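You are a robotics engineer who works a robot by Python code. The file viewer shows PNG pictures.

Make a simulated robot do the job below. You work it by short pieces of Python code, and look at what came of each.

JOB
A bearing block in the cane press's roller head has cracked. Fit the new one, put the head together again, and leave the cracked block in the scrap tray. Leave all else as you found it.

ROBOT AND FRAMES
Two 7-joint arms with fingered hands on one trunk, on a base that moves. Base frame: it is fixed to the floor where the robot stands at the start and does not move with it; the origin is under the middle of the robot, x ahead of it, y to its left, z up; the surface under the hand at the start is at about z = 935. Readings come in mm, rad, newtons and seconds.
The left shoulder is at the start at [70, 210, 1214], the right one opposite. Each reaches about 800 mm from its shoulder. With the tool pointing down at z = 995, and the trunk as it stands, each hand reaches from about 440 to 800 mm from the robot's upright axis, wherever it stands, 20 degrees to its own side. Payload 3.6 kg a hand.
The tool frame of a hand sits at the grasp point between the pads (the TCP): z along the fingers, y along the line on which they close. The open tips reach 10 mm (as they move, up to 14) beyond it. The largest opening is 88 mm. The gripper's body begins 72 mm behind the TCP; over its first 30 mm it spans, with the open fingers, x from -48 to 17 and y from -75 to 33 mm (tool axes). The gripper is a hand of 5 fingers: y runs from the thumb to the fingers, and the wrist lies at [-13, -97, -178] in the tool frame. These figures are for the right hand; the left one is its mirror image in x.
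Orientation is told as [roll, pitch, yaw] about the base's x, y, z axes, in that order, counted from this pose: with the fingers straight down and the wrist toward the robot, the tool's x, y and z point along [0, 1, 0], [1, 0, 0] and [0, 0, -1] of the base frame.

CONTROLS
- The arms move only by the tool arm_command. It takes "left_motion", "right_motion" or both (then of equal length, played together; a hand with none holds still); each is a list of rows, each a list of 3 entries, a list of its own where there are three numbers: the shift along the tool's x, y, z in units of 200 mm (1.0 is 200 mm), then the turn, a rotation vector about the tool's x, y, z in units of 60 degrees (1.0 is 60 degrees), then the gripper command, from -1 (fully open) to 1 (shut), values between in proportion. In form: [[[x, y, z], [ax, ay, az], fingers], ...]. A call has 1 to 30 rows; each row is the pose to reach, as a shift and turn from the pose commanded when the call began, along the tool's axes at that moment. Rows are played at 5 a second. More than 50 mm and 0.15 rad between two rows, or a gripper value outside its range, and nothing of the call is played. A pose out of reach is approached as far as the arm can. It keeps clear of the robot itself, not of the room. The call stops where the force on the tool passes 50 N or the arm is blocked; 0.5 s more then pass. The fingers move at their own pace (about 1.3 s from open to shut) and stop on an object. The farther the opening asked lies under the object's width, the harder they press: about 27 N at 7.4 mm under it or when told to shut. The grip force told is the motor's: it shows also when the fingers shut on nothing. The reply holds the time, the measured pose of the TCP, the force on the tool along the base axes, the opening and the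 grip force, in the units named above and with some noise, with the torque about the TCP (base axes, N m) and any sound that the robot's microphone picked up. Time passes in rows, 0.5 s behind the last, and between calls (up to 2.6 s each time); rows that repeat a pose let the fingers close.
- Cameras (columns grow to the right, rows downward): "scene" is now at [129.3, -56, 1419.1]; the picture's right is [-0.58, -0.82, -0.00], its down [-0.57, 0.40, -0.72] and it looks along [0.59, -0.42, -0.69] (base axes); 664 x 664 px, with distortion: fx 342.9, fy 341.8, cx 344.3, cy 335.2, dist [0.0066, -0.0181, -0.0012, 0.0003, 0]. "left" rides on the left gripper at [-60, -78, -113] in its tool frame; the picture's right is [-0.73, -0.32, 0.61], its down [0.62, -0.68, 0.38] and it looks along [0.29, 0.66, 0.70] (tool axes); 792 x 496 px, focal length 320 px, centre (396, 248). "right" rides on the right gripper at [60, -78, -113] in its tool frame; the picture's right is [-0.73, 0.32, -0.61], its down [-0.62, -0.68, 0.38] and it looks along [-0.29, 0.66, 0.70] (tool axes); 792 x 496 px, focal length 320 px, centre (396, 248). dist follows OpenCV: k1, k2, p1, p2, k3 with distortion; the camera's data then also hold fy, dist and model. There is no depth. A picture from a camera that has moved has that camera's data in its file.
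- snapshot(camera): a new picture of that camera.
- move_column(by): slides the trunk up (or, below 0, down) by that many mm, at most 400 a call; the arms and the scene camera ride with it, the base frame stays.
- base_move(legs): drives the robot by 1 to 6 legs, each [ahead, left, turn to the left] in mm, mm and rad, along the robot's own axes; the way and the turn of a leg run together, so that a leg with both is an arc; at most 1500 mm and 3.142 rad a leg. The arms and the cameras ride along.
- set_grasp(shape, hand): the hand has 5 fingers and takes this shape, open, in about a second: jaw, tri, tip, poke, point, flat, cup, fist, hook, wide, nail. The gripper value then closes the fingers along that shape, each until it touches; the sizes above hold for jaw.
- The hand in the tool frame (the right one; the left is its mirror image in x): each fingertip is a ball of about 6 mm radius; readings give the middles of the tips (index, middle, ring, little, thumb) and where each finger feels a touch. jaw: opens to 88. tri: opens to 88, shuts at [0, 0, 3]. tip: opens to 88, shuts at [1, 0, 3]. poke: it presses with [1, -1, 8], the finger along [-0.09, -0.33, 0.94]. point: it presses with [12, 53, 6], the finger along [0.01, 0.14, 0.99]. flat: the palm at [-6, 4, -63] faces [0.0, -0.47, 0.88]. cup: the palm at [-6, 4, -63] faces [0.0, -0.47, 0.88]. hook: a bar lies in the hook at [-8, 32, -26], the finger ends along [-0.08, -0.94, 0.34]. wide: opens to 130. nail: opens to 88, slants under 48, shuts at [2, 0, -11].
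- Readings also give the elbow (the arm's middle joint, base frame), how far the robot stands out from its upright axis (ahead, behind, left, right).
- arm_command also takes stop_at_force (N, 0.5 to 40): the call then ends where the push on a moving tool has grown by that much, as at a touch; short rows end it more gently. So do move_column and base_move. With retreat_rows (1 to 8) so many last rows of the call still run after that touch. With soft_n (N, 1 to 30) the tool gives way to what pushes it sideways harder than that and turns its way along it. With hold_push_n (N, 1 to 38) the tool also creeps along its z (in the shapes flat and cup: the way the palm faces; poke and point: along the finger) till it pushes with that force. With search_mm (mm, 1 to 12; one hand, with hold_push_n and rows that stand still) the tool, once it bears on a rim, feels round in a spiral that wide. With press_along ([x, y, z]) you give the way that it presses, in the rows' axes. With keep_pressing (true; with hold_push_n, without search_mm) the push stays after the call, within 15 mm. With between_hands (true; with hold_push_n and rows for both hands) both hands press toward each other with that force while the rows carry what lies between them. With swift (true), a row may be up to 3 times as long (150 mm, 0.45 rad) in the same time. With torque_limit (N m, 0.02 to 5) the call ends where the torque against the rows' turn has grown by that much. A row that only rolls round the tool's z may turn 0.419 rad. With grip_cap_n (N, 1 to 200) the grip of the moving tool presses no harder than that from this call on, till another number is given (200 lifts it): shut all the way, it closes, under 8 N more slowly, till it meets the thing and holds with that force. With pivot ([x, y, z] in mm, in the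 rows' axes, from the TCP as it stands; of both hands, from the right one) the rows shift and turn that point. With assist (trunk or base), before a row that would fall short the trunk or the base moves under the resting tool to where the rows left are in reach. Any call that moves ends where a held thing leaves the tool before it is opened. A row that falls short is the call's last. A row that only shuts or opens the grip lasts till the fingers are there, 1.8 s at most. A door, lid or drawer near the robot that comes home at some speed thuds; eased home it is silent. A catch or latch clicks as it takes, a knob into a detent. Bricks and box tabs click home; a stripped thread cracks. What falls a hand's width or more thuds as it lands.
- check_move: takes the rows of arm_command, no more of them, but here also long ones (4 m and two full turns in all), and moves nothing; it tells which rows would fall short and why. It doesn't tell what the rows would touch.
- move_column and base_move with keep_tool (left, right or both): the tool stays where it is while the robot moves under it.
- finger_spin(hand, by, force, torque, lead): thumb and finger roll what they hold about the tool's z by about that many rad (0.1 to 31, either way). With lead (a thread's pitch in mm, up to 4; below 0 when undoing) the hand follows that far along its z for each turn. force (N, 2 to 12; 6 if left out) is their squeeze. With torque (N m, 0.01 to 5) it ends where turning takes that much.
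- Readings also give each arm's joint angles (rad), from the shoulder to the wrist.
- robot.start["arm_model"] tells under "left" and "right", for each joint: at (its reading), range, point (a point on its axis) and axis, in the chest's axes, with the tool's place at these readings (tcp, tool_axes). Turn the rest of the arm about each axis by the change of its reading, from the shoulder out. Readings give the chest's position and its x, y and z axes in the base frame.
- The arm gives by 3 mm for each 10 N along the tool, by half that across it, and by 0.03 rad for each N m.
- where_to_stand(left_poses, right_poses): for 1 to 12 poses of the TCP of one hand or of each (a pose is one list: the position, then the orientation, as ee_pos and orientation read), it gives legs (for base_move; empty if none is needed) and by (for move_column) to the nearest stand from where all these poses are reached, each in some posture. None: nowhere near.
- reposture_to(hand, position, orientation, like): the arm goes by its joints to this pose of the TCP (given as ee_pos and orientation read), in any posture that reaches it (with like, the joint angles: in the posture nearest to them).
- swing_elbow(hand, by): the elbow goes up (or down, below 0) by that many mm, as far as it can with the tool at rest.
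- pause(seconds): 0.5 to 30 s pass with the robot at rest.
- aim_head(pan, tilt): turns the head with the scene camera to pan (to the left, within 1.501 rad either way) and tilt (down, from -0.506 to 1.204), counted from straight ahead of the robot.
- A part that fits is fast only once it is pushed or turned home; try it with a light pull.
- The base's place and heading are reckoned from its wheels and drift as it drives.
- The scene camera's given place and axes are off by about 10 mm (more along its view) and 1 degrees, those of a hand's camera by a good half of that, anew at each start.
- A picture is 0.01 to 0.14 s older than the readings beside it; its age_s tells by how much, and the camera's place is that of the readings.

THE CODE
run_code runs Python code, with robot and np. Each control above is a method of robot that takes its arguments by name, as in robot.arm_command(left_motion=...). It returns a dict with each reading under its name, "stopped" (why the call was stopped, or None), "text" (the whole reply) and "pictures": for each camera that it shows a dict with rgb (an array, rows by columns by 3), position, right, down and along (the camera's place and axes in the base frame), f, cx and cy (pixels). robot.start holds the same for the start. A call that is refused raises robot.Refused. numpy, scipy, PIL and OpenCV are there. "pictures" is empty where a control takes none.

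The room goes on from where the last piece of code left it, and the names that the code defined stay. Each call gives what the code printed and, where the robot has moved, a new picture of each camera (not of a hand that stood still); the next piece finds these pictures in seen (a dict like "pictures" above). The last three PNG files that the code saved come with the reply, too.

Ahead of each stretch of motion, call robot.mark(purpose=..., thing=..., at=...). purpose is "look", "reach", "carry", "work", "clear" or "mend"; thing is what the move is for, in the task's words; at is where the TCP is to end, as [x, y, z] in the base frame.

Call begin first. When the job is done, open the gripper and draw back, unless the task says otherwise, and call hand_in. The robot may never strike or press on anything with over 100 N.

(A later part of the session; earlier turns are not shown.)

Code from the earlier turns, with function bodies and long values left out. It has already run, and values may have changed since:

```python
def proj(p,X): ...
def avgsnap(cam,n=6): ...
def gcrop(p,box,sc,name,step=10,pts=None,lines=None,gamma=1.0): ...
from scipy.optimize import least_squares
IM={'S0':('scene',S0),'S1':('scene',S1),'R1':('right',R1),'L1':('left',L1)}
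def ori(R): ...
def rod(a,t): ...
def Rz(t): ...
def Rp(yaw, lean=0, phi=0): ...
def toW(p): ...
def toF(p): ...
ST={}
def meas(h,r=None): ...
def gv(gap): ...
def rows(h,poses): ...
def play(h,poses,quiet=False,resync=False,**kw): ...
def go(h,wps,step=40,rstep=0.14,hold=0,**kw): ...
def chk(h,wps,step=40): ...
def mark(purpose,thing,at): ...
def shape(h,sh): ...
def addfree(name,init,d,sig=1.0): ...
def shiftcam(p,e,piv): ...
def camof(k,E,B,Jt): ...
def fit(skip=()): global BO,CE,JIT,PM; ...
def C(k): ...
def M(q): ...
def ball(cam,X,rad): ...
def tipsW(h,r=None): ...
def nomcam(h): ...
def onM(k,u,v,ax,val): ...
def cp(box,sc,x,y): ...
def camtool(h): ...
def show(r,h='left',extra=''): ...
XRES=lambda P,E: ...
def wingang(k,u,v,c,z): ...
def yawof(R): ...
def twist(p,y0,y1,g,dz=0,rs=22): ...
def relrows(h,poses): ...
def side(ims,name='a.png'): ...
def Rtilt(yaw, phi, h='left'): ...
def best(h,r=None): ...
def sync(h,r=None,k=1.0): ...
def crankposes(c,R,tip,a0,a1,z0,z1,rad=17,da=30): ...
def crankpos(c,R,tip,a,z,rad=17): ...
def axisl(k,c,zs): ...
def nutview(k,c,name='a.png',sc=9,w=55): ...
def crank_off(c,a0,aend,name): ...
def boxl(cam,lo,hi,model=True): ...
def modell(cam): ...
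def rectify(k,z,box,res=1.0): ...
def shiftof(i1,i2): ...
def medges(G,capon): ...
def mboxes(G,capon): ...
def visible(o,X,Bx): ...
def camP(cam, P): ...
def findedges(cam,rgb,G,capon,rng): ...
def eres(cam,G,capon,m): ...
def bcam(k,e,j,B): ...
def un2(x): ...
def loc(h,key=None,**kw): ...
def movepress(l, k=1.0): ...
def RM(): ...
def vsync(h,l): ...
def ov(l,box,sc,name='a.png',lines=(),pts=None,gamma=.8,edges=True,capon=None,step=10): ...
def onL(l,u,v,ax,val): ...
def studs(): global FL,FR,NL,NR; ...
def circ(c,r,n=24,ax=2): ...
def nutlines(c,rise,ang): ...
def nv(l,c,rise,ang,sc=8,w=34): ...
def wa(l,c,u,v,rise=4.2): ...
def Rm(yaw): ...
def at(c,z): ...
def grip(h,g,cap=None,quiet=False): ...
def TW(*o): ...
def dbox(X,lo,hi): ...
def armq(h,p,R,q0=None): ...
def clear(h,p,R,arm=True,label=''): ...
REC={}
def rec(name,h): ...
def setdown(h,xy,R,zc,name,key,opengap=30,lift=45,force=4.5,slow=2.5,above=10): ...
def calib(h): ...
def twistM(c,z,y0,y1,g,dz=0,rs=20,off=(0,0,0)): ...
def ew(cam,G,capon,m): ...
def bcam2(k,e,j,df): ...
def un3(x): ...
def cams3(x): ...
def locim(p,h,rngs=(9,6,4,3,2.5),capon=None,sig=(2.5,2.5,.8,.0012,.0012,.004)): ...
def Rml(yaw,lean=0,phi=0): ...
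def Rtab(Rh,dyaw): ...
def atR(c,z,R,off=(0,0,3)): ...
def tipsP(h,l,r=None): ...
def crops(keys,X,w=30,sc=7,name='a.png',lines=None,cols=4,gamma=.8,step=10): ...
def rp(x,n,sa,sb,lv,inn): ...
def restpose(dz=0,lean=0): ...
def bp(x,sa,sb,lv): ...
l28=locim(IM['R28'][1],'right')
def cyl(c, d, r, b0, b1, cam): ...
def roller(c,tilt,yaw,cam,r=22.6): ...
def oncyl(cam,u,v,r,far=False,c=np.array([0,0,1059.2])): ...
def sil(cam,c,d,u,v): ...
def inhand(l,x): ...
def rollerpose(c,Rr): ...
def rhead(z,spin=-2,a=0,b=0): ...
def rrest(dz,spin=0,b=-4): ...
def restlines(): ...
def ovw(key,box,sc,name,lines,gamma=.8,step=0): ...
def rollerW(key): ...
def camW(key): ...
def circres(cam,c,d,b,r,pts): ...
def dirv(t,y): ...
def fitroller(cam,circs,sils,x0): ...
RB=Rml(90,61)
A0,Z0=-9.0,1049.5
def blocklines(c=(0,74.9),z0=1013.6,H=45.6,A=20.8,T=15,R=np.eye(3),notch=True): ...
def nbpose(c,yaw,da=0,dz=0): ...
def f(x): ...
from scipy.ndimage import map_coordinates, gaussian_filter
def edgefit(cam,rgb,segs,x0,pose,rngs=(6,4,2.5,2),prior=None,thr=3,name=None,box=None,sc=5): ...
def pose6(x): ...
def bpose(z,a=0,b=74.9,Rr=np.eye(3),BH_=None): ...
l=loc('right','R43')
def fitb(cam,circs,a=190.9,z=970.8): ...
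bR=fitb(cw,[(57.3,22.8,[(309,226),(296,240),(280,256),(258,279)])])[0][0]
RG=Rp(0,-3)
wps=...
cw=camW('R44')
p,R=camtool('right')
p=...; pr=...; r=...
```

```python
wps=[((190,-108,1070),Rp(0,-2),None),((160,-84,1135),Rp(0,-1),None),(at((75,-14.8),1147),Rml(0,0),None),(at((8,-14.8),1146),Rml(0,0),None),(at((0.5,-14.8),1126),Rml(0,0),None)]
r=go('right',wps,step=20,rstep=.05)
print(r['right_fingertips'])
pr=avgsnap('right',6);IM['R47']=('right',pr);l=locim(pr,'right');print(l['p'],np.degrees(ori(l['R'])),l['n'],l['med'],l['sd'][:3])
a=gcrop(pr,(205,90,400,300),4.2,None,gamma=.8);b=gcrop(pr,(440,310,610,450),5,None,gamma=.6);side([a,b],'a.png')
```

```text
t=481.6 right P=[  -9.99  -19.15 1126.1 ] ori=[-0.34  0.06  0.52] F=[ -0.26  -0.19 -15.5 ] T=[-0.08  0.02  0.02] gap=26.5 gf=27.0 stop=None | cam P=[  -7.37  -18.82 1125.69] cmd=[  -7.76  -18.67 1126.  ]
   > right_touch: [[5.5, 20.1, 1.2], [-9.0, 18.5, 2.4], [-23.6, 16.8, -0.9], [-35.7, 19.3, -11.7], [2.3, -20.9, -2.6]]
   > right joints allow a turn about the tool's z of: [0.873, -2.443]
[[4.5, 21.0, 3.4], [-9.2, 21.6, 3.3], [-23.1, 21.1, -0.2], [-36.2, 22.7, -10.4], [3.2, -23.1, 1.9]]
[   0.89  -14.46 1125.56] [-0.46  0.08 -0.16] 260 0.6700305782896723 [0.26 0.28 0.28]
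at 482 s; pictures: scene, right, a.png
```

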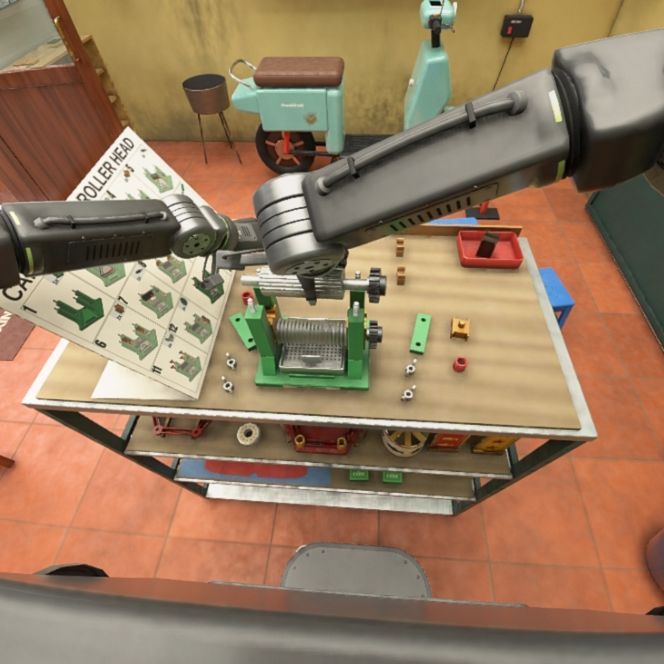

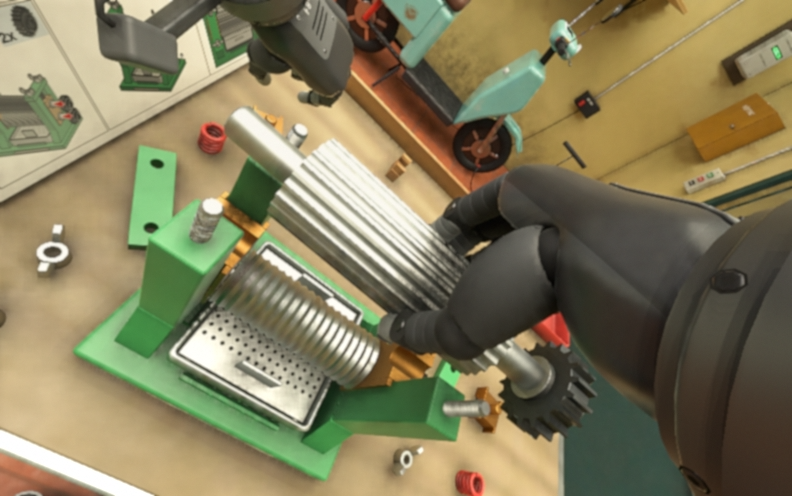

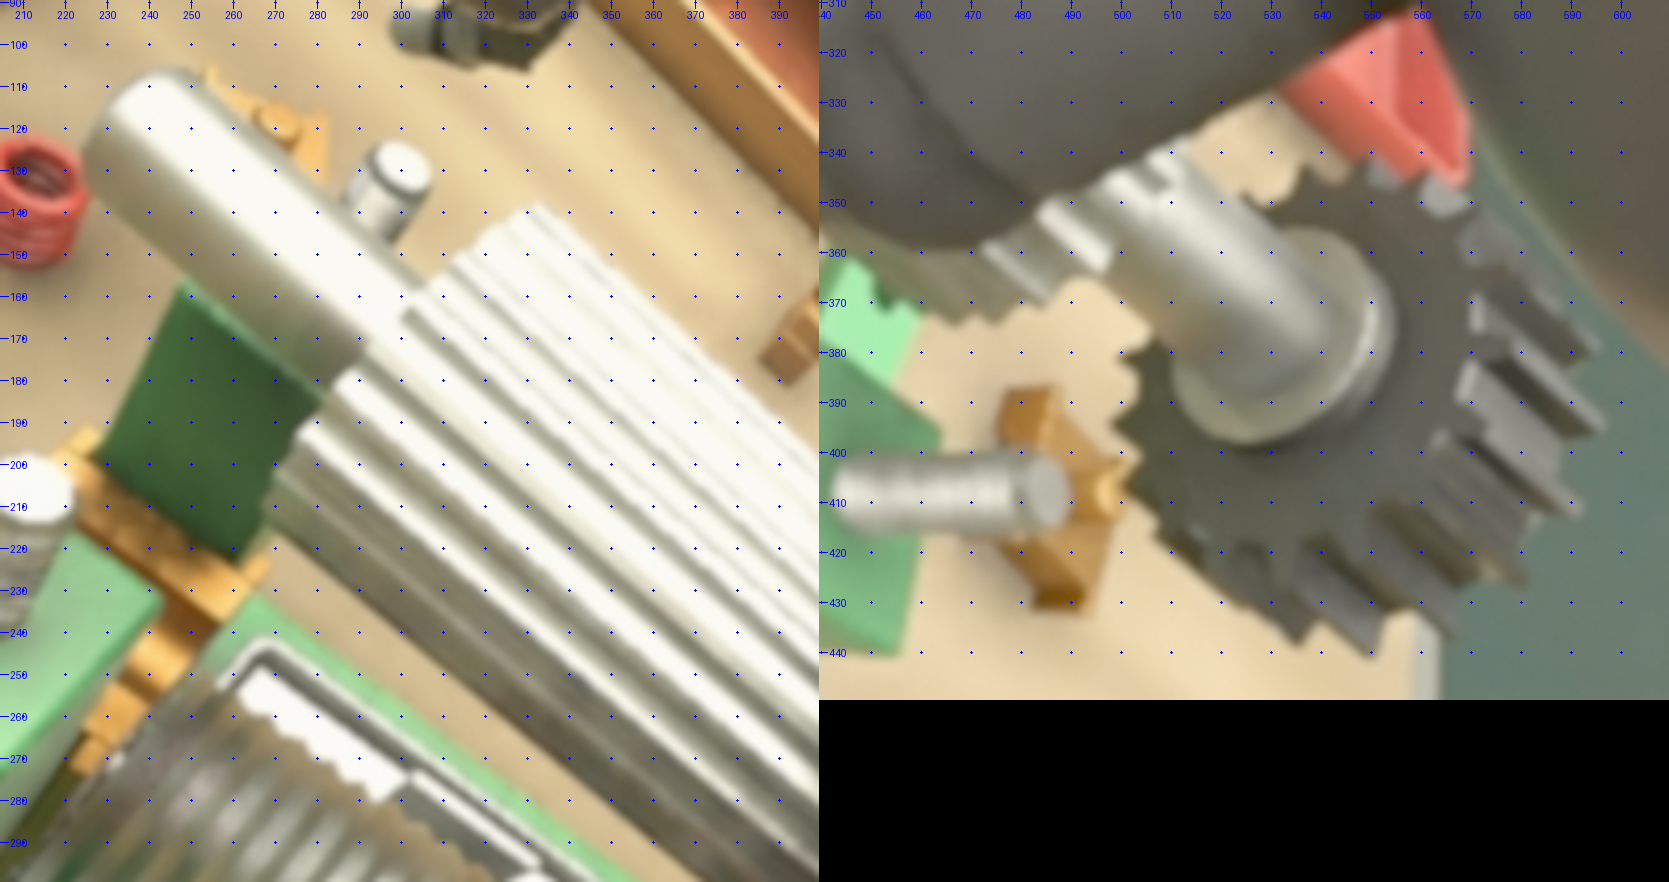

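```python
a=gcrop(IM['R45'][1],(205,90,400,300),4.2,None,gamma=.8);b=gcrop(IM['R45'][1],(440,310,610,450),5,None,gamma=.6);side([a,b],'b.png')
l47=l
circs=[(57.3,22.6,[(333,137.5),(312,150.5),(300,163),(285,180),(275,192),(267,210)]),(-57.8,22.8,[(466,374.5),(474,374),(485,370),(496,363.5),(513,338)]),
(-98.5,24.8,[(536.5,342.5),(524,348),(499,381),(498,394.5),(499.5,407),(506,417.5)]),(-110.5,24.8,[(535,438.5),(550,441),(567,437),(581,426),(592.5,412),(597,395.5),(596,380)])]
sils=[(8,[(256,111),(280,133),(304,155),(228,139),(254,160),(280,182),(516,342),(531,355),(497,369),(506,377)]),(22.5,[(345,148),(395,192)]),(21.8,[(272,219),(320,257),(365,294)])]
x=fitroller(l['cam'],circs,sils,[0,0,1137,0,0]);d=dirv(x[3],x[4]);x47=x
for b_,r_,p_ in circs: print(b_,np.round(circres(l['cam'],x[:3],d,b_,r_,np.array(p_,float)),1))
ov(l,(200,80,620,460),3,'a.png',lines=cyl(x[:3],d,22.8,-57.8,57.3,l['cam'])+cyl(x[:3],d,8,-93,90.3,l['cam'])+cyl(x[:3],d,24.8,-110.5,-98.5,l['cam']),edges=False,step=0)
```

```text
centre [   2.27    3.93 1134.28] tilt,yaw [-4.75 -4.96] rms 0.7410702278685142 sd [0.33 0.16 0.4 ] [0.27 0.24]
57.3 [-0.7  0.4 -0.2 -0.1  0.7 -1.1]
-57.8 [ 0.6  0.2 -0.3 -1.3  1.5]
-98.5 [ 0.1 -0.4 -1.  -0.1 -0.6 -0.1]
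-110.5 [ 0.6  0.2 -0.4  0.4 -0.9 -0.5 -0.2]
at 482 s; pictures: b.png, a.png
```

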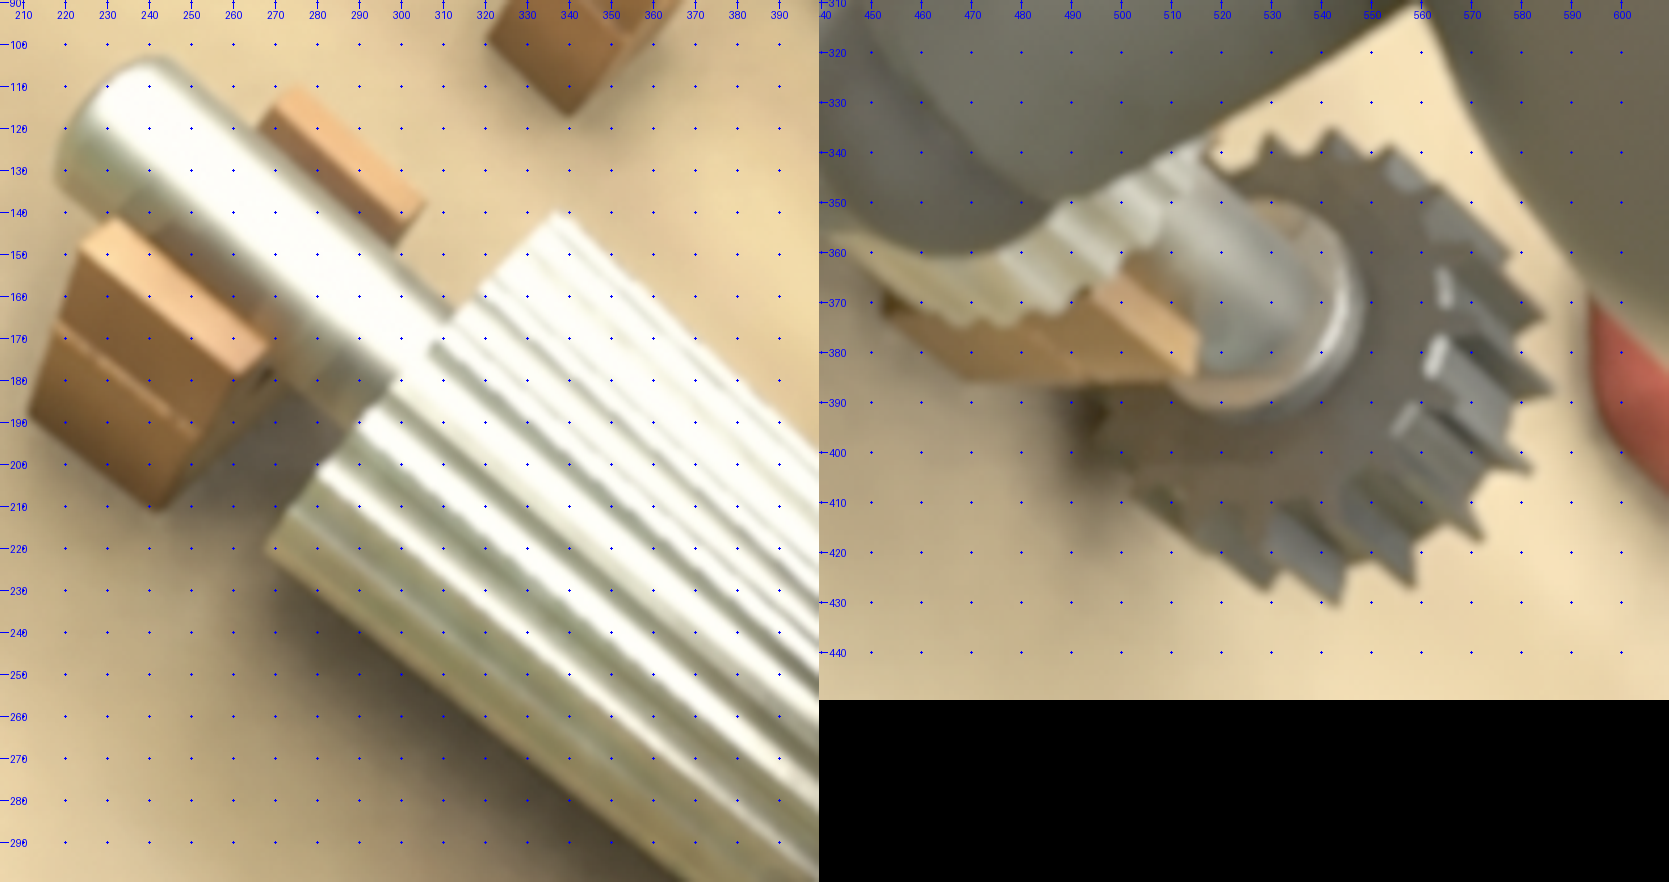

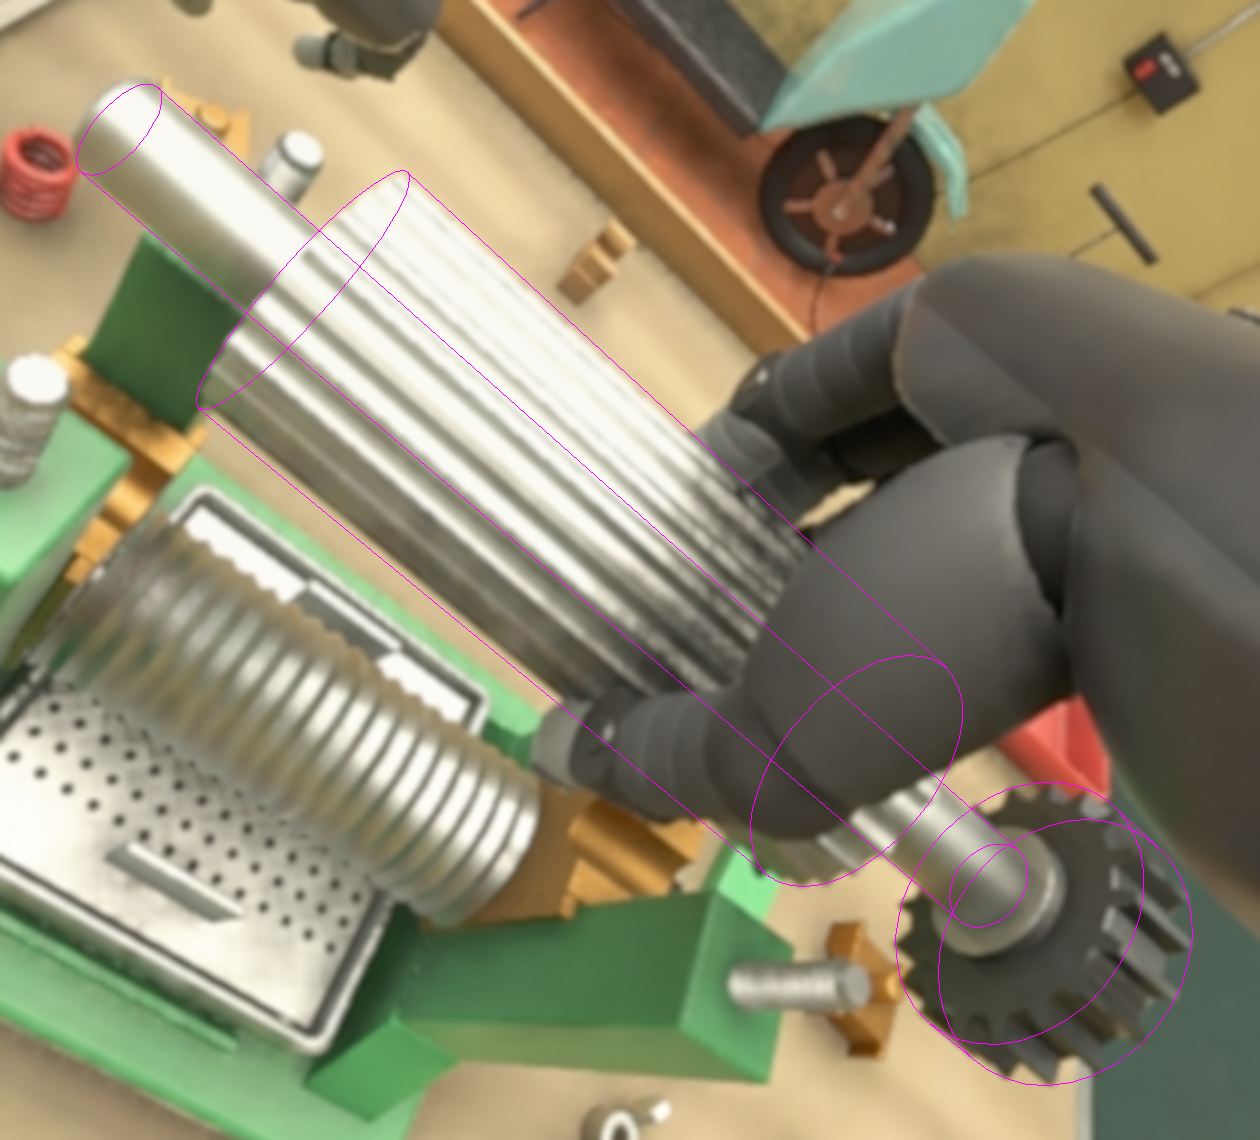

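```python
c45=[(57.3,22.6,[(337,139.5),(318,160),(306,172),(290,191),(280,202),(267,219)]),(-57.8,22.8,[(467,374.5),(476,374.5),(488,371.5),(499,364.5),(517,340)]),
(-98.5,24.8,[(529.5,336),(542,335),(553.5,338.5),(495,398),(501,409)]),(-110.5,24.8,[(528,428),(543,431),(558.5,427),(572.5,418),(582.5,403.5),(586.5,387.5),(585,372.5)])]
s45=[(8,[(250,107),(280,135),(310,163),(222,137),(288,190)]),(22.5,[(350,150),(395,194)]),(21.8,[(275,228),(320,263),(360,294)])]
x45=fitroller(camW('R45'),c45,s45,[190,-94,971,0,0]);print(toF(C('R45')['position']))
def phase(cam,x,b,pts):
    d=dirv(x[3],x[4]);u=np.cross(d,[0,0,1.]);u/=np.linalg.norm(u);v=np.cross(u,d);t=np.radians(np.arange(0,360,.25));Q=proj(cam,x[:3]+d*b+24.8*(np.cos(t)[:,None]*u+np.sin(t)[:,None]*v))
    return np.array([np.degrees(t[np.argmin(((Q-p)**2).sum(1))]) for p in np.array(pts,float)])
print('R28',phase(l28['cam'],np.array([0,0,1059.2,0,0]),-98.5,[(535.5,343.5),(548.3,342.3),(560,346)])%20)
print('R45',phase(camW('R45'),x45,-98.5,c45[2][2])%20,phase(camW('R45'),x45,-110.5,c45[3][2])%20)
print('R47',phase(l47['cam'],x47,-98.5,circs[2][2])%20,phase(l47['cam'],x47,-110.5,circs[3][2])%20)
def gearlines(z,ph,b=-110.5): return [[(r*np.cos(np.radians(ph+20*k)),b,z+r*np.sin(np.radians(ph+20*k))) for r in(25.5,30)] for k in range(18)]+[circ([0,b,z],19,ax=1)]
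ims=[]
for k in('R20','R26','R39','R40'):
    lk=locim(IM[k][1],'right',capon={1:False,-1:False});q=proj(lk['cam'],[[0,-110.5,1013.6]])[0];w=36
    ims.append(ov(lk,(q[0]-w,q[1]-w,q[0]+w,q[1]+w),5.7,None,lines=gearlines(1013.6,0),edges=False,step=0,gamma=.55));print(k,lk['n'],lk['med'])
side(ims,'a.png')
```

```text
centre [189.85 -92.42 970.79] tilt,yaw [0.29 0.16] rms 0.8305082036427156 sd [0.35 0.15 0.44] [0.27 0.22]
[ 103.79  -42.22 1081.26]
R28 [14.5  14.25 13.25]
R45 [13.75 13.   12.   16.   17.  ] [13.5  13.   13.25 13.75 13.75 14.25 15.5 ]
R47 [14.5  14.75 16.25 16.75 18.   19.  ] [16.   16.   15.5  16.25 17.   18.25 19.5 ]
R20 120 0.5259056563000839
R26 36 0.3640404156822761
R39 116 0.6257344080261351
R40 117 0.5341882278792006
at 482 s; pictures: a.png
```

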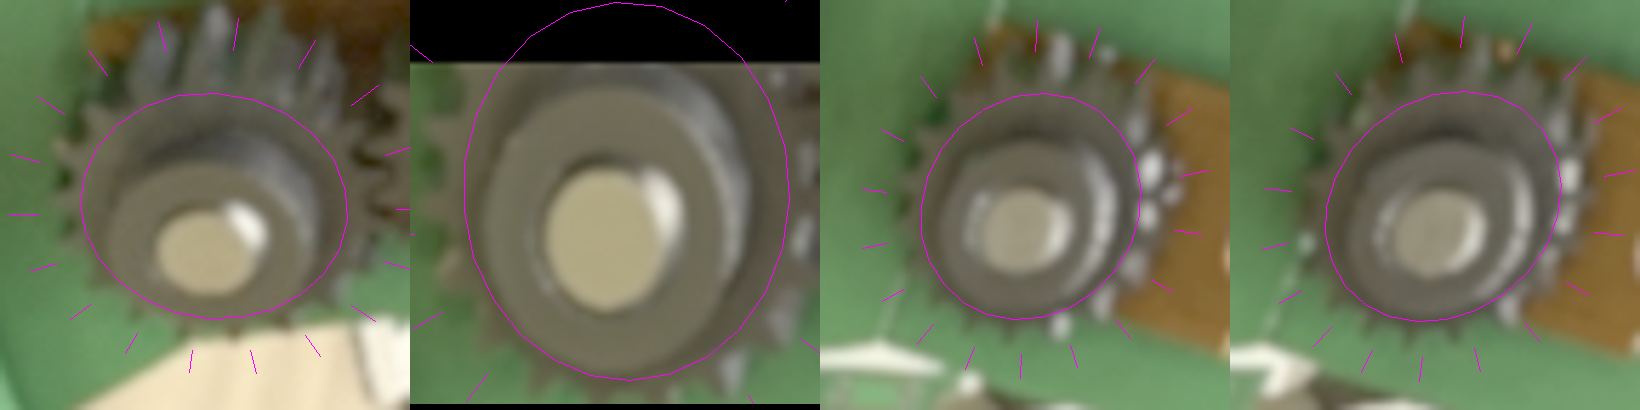

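```python
def gphase(lk,z,a0,a1,b=-110.5,r=23.2,dx=(0,0)):
    t=np.radians(np.arange(a0,a1,.5));X=np.c_[dx[0]+r*np.cos(t),np.full(len(t),b),z+dx[1]+r*np.sin(t)];Q=proj(lk['cam'],X)
    im=lk['rgb'].astype(float);s=map_coordinates(im[...,1]-im[...,0],[Q[:,1],Q[:,0]],order=1);s=s-np.polyval(np.polyfit(t,s,2),t)
    c=(-s*np.exp(1j*18*t)*np.hanning(len(t))).sum();return round(np.degrees(np.angle(c))/18%20,1),round(abs(c)/len(t),2)
for k in('R19','R20','R39','R40'):
    lk=locim(IM[k][1],'right',capon={1:False,-1:False})
    print(k,[gphase(lk,1013.6,a0,a0+80) for a0 in(200,240,280,310)])
for k in('R19','R20'):
    lk=locim(IM[k][1],'right',capon={1:False,-1:False});print(k,'upper',[gphase(lk,1059.2,a0,a0+70) for a0 in(-50,-30)])
```

```text
R19 [(np.float64(13.2), np.float64(0.9)), (np.float64(14.2), np.float64(1.5)), (np.float64(16.9), np.float64(1.49)), (np.float64(17.7), np.float64(0.51))]
R20 [(np.float64(12.8), np.float64(1.09)), (np.float64(14.4), np.float64(1.47)), (np.float64(16.8), np.float64(1.85)), (np.float64(17.0), np.float64(0.85))]
R39 [(np.float64(13.3), np.float64(0.81)), (np.float64(13.9), np.float64(0.91)), (np.float64(13.7), np.float64(1.23)), (np.float64(13.7), np.float64(1.28))]
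R40 [(np.float64(12.4), np.float64(0.96)), (np.float64(13.0), np.float64(0.8)), (np.float64(12.7), np.float64(1.65)), (np.float64(13.8), np.float64(1.52))]
R19 upper [(np.float64(0.2), np.float64(1.42)), (np.float64(17.6), np.float64(1.09))]
R20 upper [(np.float64(0.1), np.float64(1.4)), (np.float64(17.8), np.float64(1.29))]
at 482 s; pictures: none, as the robot has not moved
```

```python
def setRH(l,x):
    d=dirv(x[3],x[4]);u=np.cross(d,[0,0,1.]);u/=np.linalg.norm(u);Rr=np.stack([u,d,np.cross(u,d)],1);return dict(p=l['R'].T@(x[:3]-l['p']),R=l['R'].T@Rr)
RH=setRH(l47,x47-[0,0,0,np.radians(.3),np.radians(.15)]);print(RH['p'])
def rh2(z,tilt,b=0,a=0,spin=0): return rollerpose(M([a,b,z]),RM()@rod([1.,0,0],np.radians(tilt))@rod([0,1.,0],np.radians(spin)))
vsync('right',l47)
r=go('right',[(*rh2(1126,-3.5,1.3),None),(*rh2(1092,-3.5,1.3),None)],step=5,rstep=.03,stop_at_force=7)
print(r['right_fingertips'])
pr=avgsnap('right',6);IM['R48']=('right',pr);l=locim(pr,'right');print(l['p'],np.degrees(ori(l['R'])),l['n'],l['med'],l['sd'][:3])
c_=l['p']+l['R']@RH['p'];d=(l['R']@RH['R'])[:,1];print(c_,d)
L_=cyl(c_,d,22.8,-57.8,57.3,l['cam'])+cyl(c_,d,8,-93,90.3,l['cam'])+cyl(c_,d,24.8,-110.5,-98.5,l['cam'])
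a=ov(l,(205,90,400,300),4.2,None,lines=L_,edges=False);b=ov(l,(440,310,610,450),5,None,lines=L_,edges=False,gamma=.6);side([a,b],'a.png')
```

```text
[18.32  1.32 -8.87]
t=484.4 right P=[  -9.73  -20.95 1084.1 ] ori=[ 1.38 -0.34  5.68] F=[  0.59  -0.86 -16.2 ] T=[-0.06  0.01 -0.01] gap=26.5 gf=27.0 stop=None | cam P=[  -7.5   -21.62 1082.92] cmd=[  -7.98  -20.77 1082.79]
   > right_touch: [[5.6, 20.3, 1.4], [-8.7, 17.2, 1.9], [-23.5, 16.8, -0.4], [-35.4, 19.5, -10.8], [2.4, -21.7, -2.1]]
   > right joints allow a turn about the tool's z of: [1.047, -0.873]
[[4.5, 21.0, 3.4], [-9.2, 21.6, 3.3], [-23.1, 21.1, -0.2], [-36.2, 22.7, -10.4], [3.2, -23.1, 1.9]]
[   0.46  -17.93 1082.51] [ 1.52 -0.3   5.09] 248 0.43383458227762606 [0.22 0.26 0.17]
[   0.13    0.19 1091.87] [-0.    1.   -0.05]
at 484 s; pictures: scene, right, a.png
```

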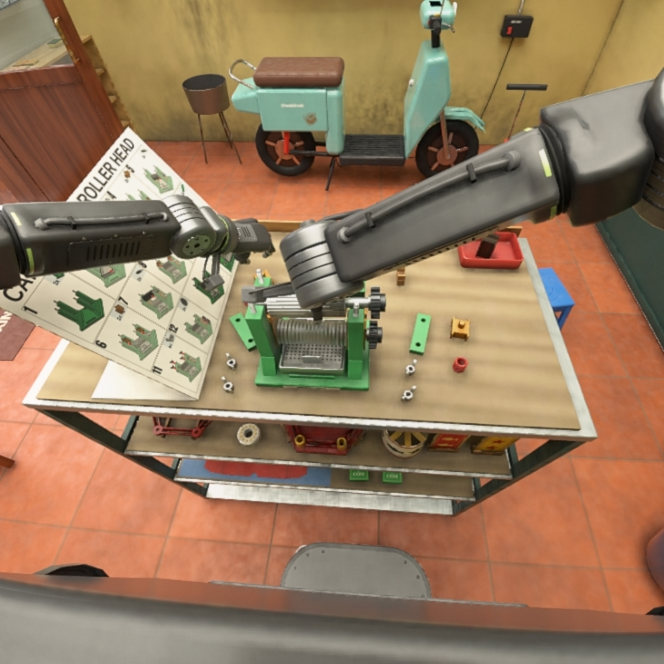

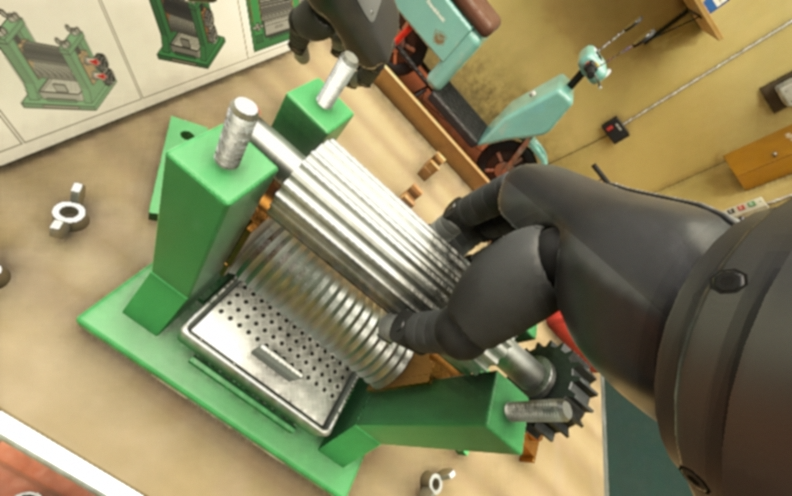

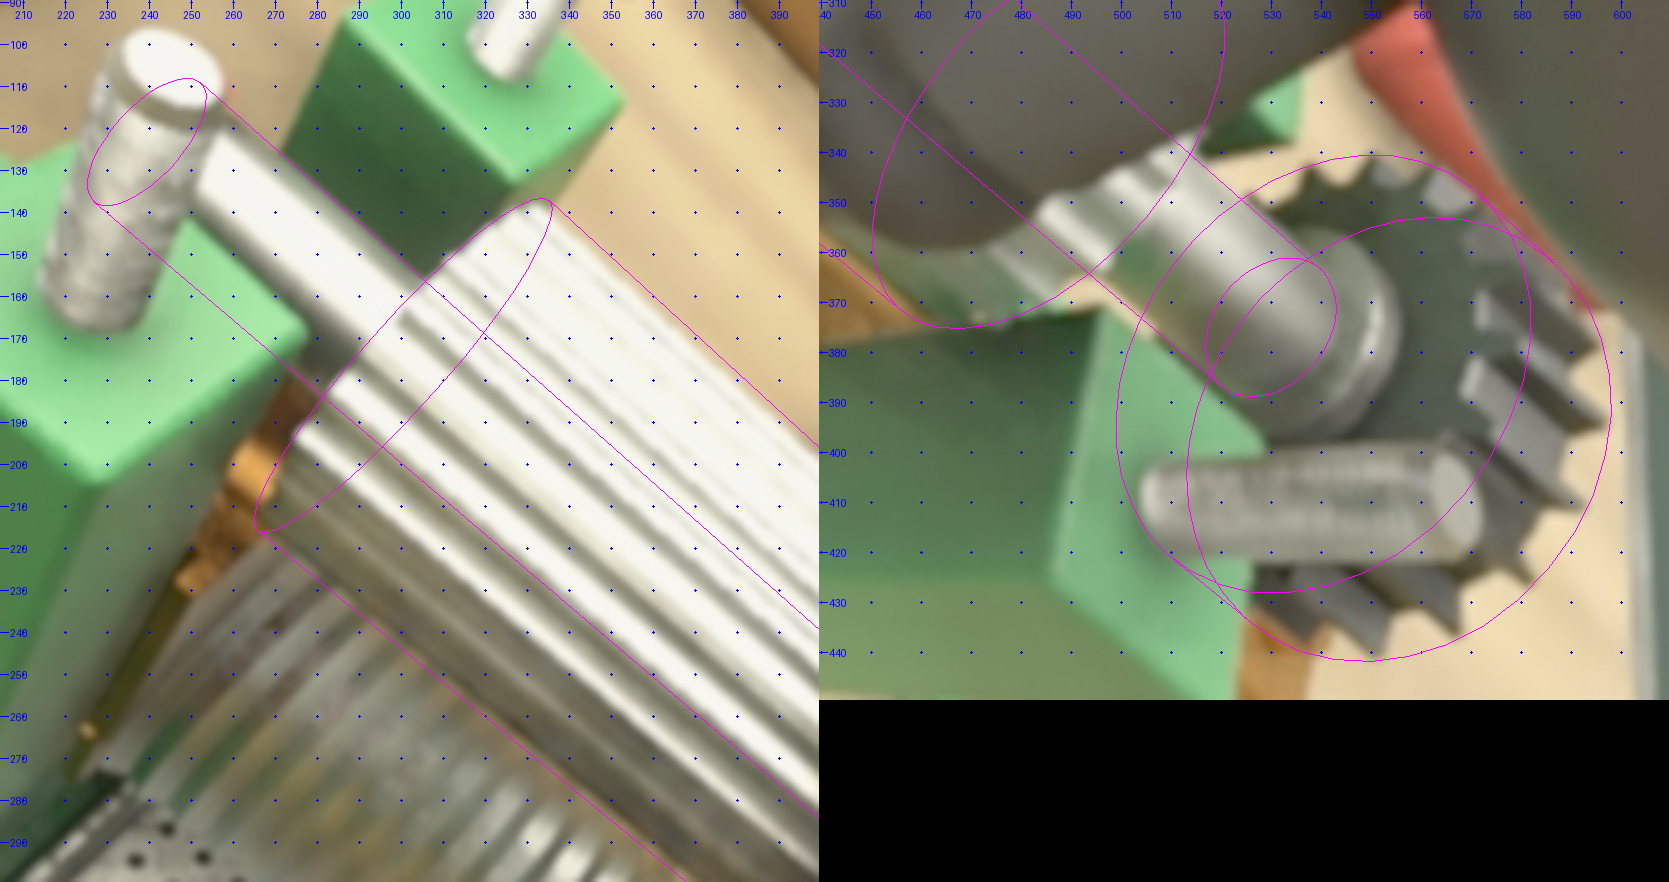

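```python
vsync('right',l)
r=go('right',[(*rh2(1088,-3.2,1.3),None),(*rh2(1070,-3.0,1.2),None),(*rh2(1054.5,-2.5,0.6),None)],step=3,rstep=.03,stop_at_force=14)
print(r['right_fingertips'])
pr=avgsnap('right',6);IM['R49']=('right',pr);l=locim(pr,'right');print(l['p'],np.degrees(ori(l['R'])),l['n'],l['med'],l['sd'][:3])
c_=np.array([0,0,1059.2]);d=np.array([0,1.,0])
L_=cyl(c_,d,22.8,-57.8,57.3,l['cam'])+cyl(c_,d,8,-93,90.3,l['cam'])+cyl(c_,d,24.8,-110.5,-98.5,l['cam'])
a=ov(l,(205,90,400,300),4.2,None,lines=L_,edges=False);b=ov(l,(440,310,610,450),5,None,lines=L_,edges=False,gamma=.6);side([a,b],'a.png')
ps=avgsnap('scene',6);gcrop(ps,(240,270,400,400),7,'b.png',step=0)
```

```text
t=487.7 right P=[  -9.66  -20.51 1049.3 ] ori=[ 1.78 -0.17  5.68] F=[ 0.74  0.65 -7.5 ] T=[0.04 0.01 0.01] gap=26.4 gf=27.0 stop=None | cam P=[  -8.79  -21.02 1048.04] cmd=[  -7.98  -21.3  1044.97]
   > right_touch: [[5.1, 20.0, 0.9], [-8.9, 18.2, 1.8], [-23.0, 18.0, -1.0], [-34.2, 20.3, -9.8], [1.9, -19.7, -2.5]]
   > right joints allow a turn about the tool's z of: [1.222, -1.047]
[[4.5, 21.0, 3.4], [-9.2, 21.6, 3.3], [-23.4, 21.8, 0.5], [-36.2, 22.7, -10.4], [3.0, -22.3, 1.9]]
[   0.1   -17.33 1048.04] [ 1.81 -0.2   5.05] 249 0.5005372170008012 [0.21 0.24 0.17]
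at 488 s; pictures: scene, right, a.png, b.png
```

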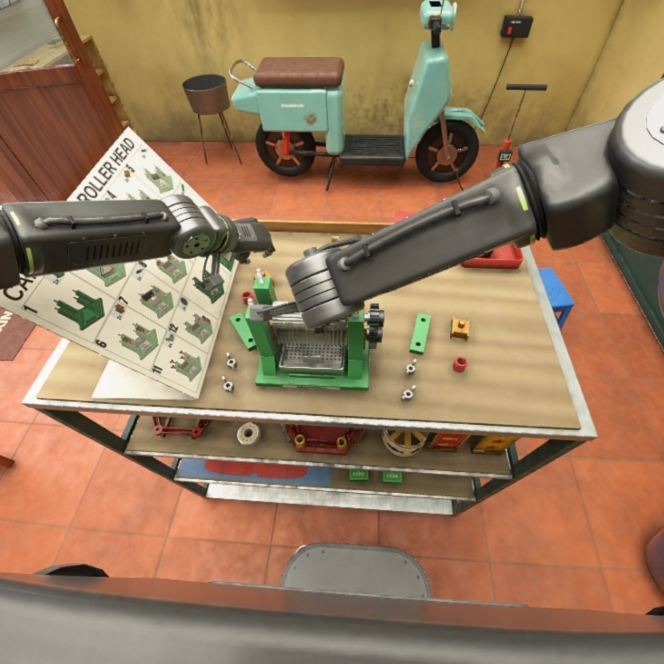

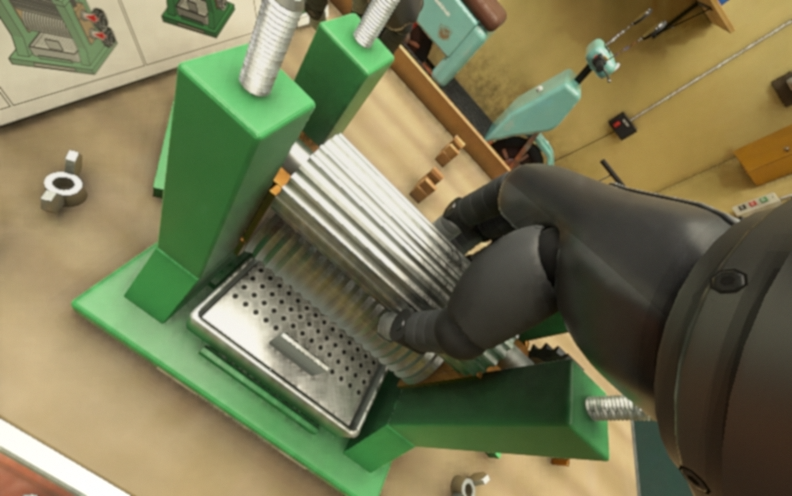

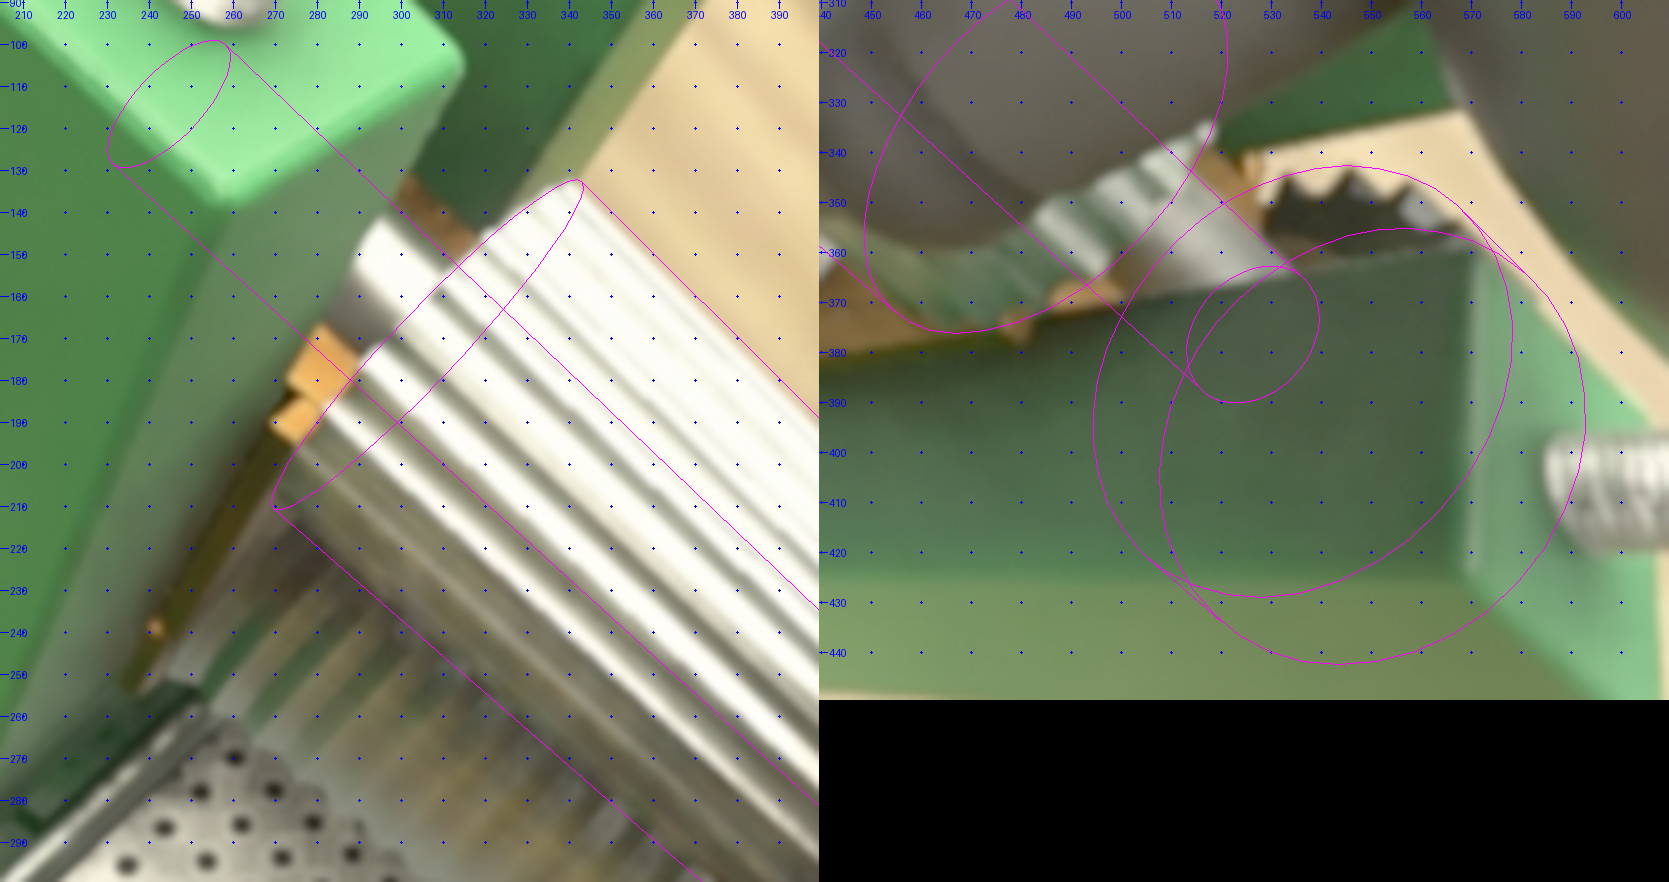

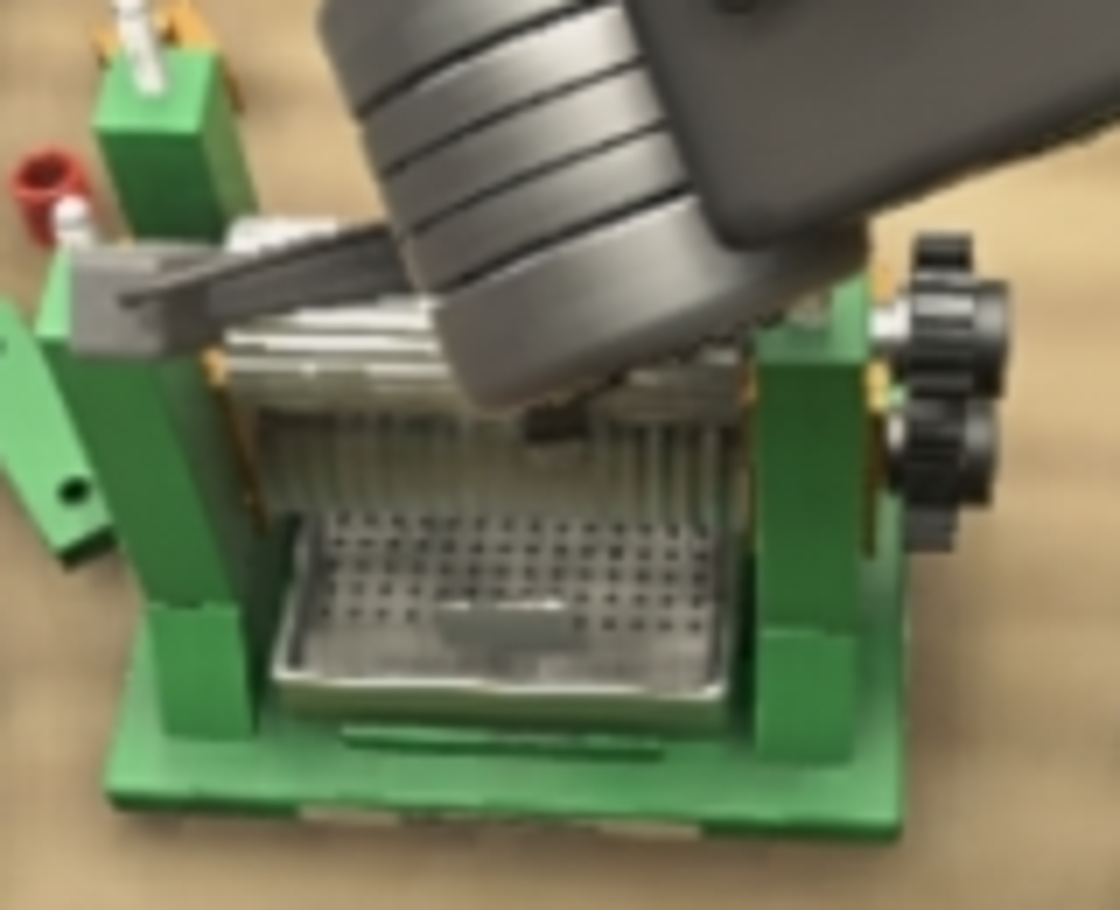

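```python
ST['right']['p']=M(l['p'])+[0,0,-0.5];ST['right']['R']=RM()@l['R']
mark('clear','upper roller',at((0,-12),1140))
r=grip('right',56,quiet=True);print(r['right_force'],r['right_finger_gap'])
r=go('right',[(at((0,-14),1075),Rml(4,0),58),(at((0,-12),1140),Rml(6,2),58)],step=22,quiet=True)
l=loc('right','R50')
vsync('right',l)
mark('reach','right top block',REC['topR']['p'])
pR,RR_=REC['topR']['p'],REC['topR']['R']
r=go('right',[(at((2,-30),1168),Rml(12,4),58),((12,-150,1168),Rml(34,12),58),((44,-250,1105),Rml(64,22),58),(pR+[0,0,34],RR_,58)],step=38)
shape('right','tip')
c_=np.array([0,0,1059.2]);d=np.array([0,1.,0])
ov(l,(150,100,560,470),3,'a.png',lines=cyl(c_,d,22.8,-57.8,57.3,l['cam'])+cyl(c_,d,8,-93,90.3,l['cam'])+cyl(c_,d,24.8,-110.5,-98.5,l['cam']),edges=False,step=0)
```

```text
[-0.1, -0.1, 0.1] 56.5
loc right: tool in head frame [  -0.49  -11.   1138.09] ori [-0.18 -1.77  5.84] corr [ 0.15  2.38 -0.96] [-0.05  0.02  0.04] n=296 med=0.68 sd=[0.27 0.31 0.25]
t=496.1 right P=[  55.56 -278.41 1006.4 ] ori=[-30.25   0.06  80.74] F=[0.14 0.88 0.6 ] T=[-0.03  0.01  0.01] gap=58.4 gf=0.1 stop=None | cam P=[  56.97 -277.61 1006.52] cmd=[  55.44 -277.44 1007.21]
   > right joints allow a turn about the tool's z of: [0.0, 0.0]
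[[0.6, 48.4, 2.4], [-8.7, -2.8, -35.5], [-21.9, -6.2, -41.9], [-30.9, -6.8, -48.3], [0.2, -49.7, 0.8]] 81.4
at 497 s; pictures: scene, right, a.png
```

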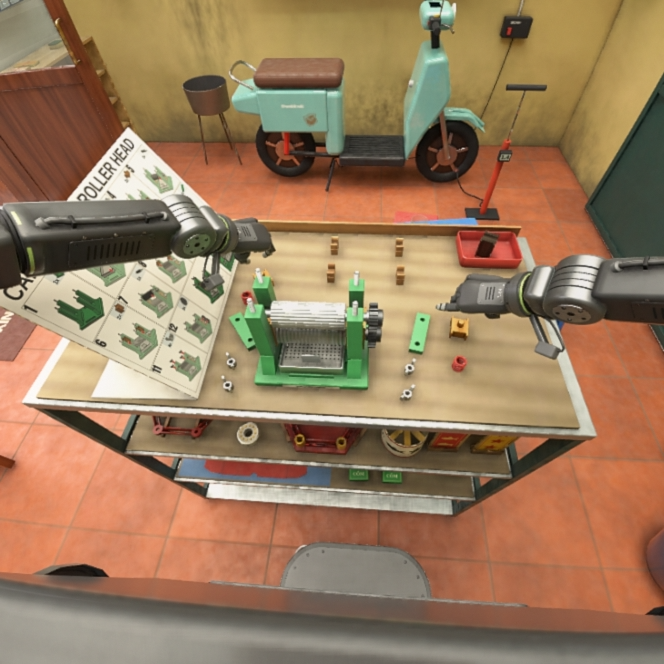

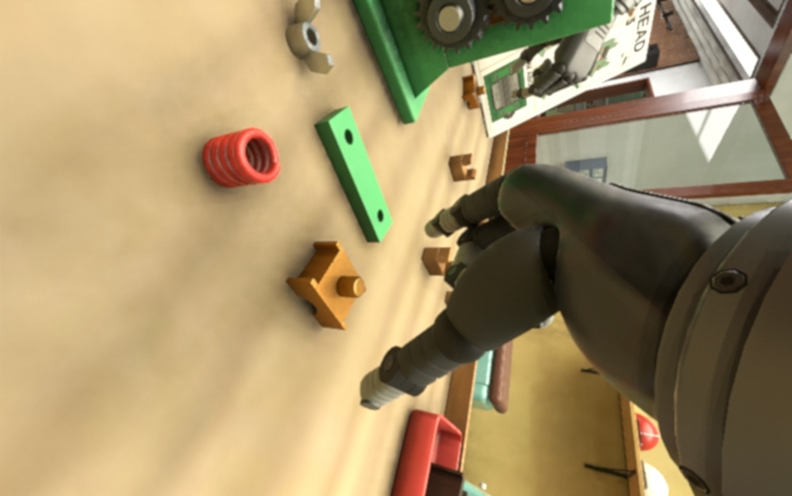

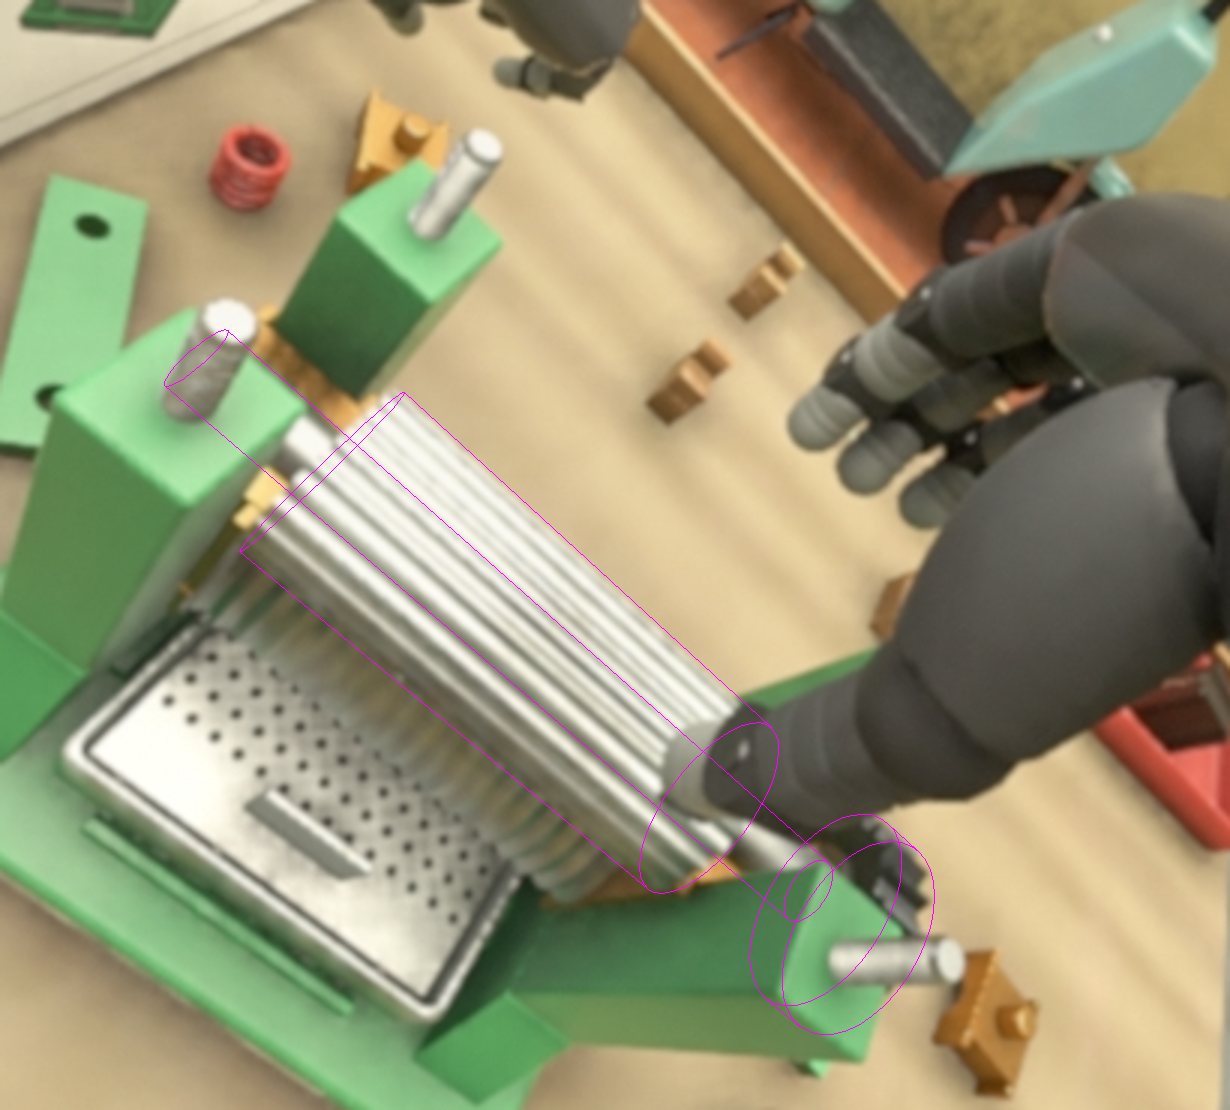

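```python
pr=avgsnap('right',6);IM['R51']=('right',pr);cw=camW('R51')
def toplines(c,yaw=0,z0=944.5,R=None):
    R=Rz(np.radians(yaw)) if R is None else R;o=np.array([c[0],c[1],z0]);L=[];A,T,H=20.85,15.7,18
    for z in(0,H):
        P=[(-A,-T),(A,-T),(A,-T+2.4),(16,-T+2.4),(16,T-2.4),(A,T-2.4),(A,T),(-A,T),(-A,T-2.4),(-16,T-2.4),(-16,-T+2.4),(-A,-T+2.4),(-A,-T)]
        L.append([o+R@np.array([a,b,z]) for a,b in P])
    for z in(H,H+12): L.append([o+R@np.array([6.5*np.cos(t),6.5*np.sin(t),z]) for t in np.linspace(0,2*np.pi,20)])
    return L
cT=(pR+RR_@np.array([0,-1.3,3]))[:2]
a=ovw('R51',(275,230,385,340),7.5,None,toplines(cT,-9.5),step=10,gamma=.7);b=gcrop(pr,(400,0,580,70),4.5,None,step=0,gamma=.6);side([a,b],'a.png')
```

```text
at 497 s; pictures: a.png
```

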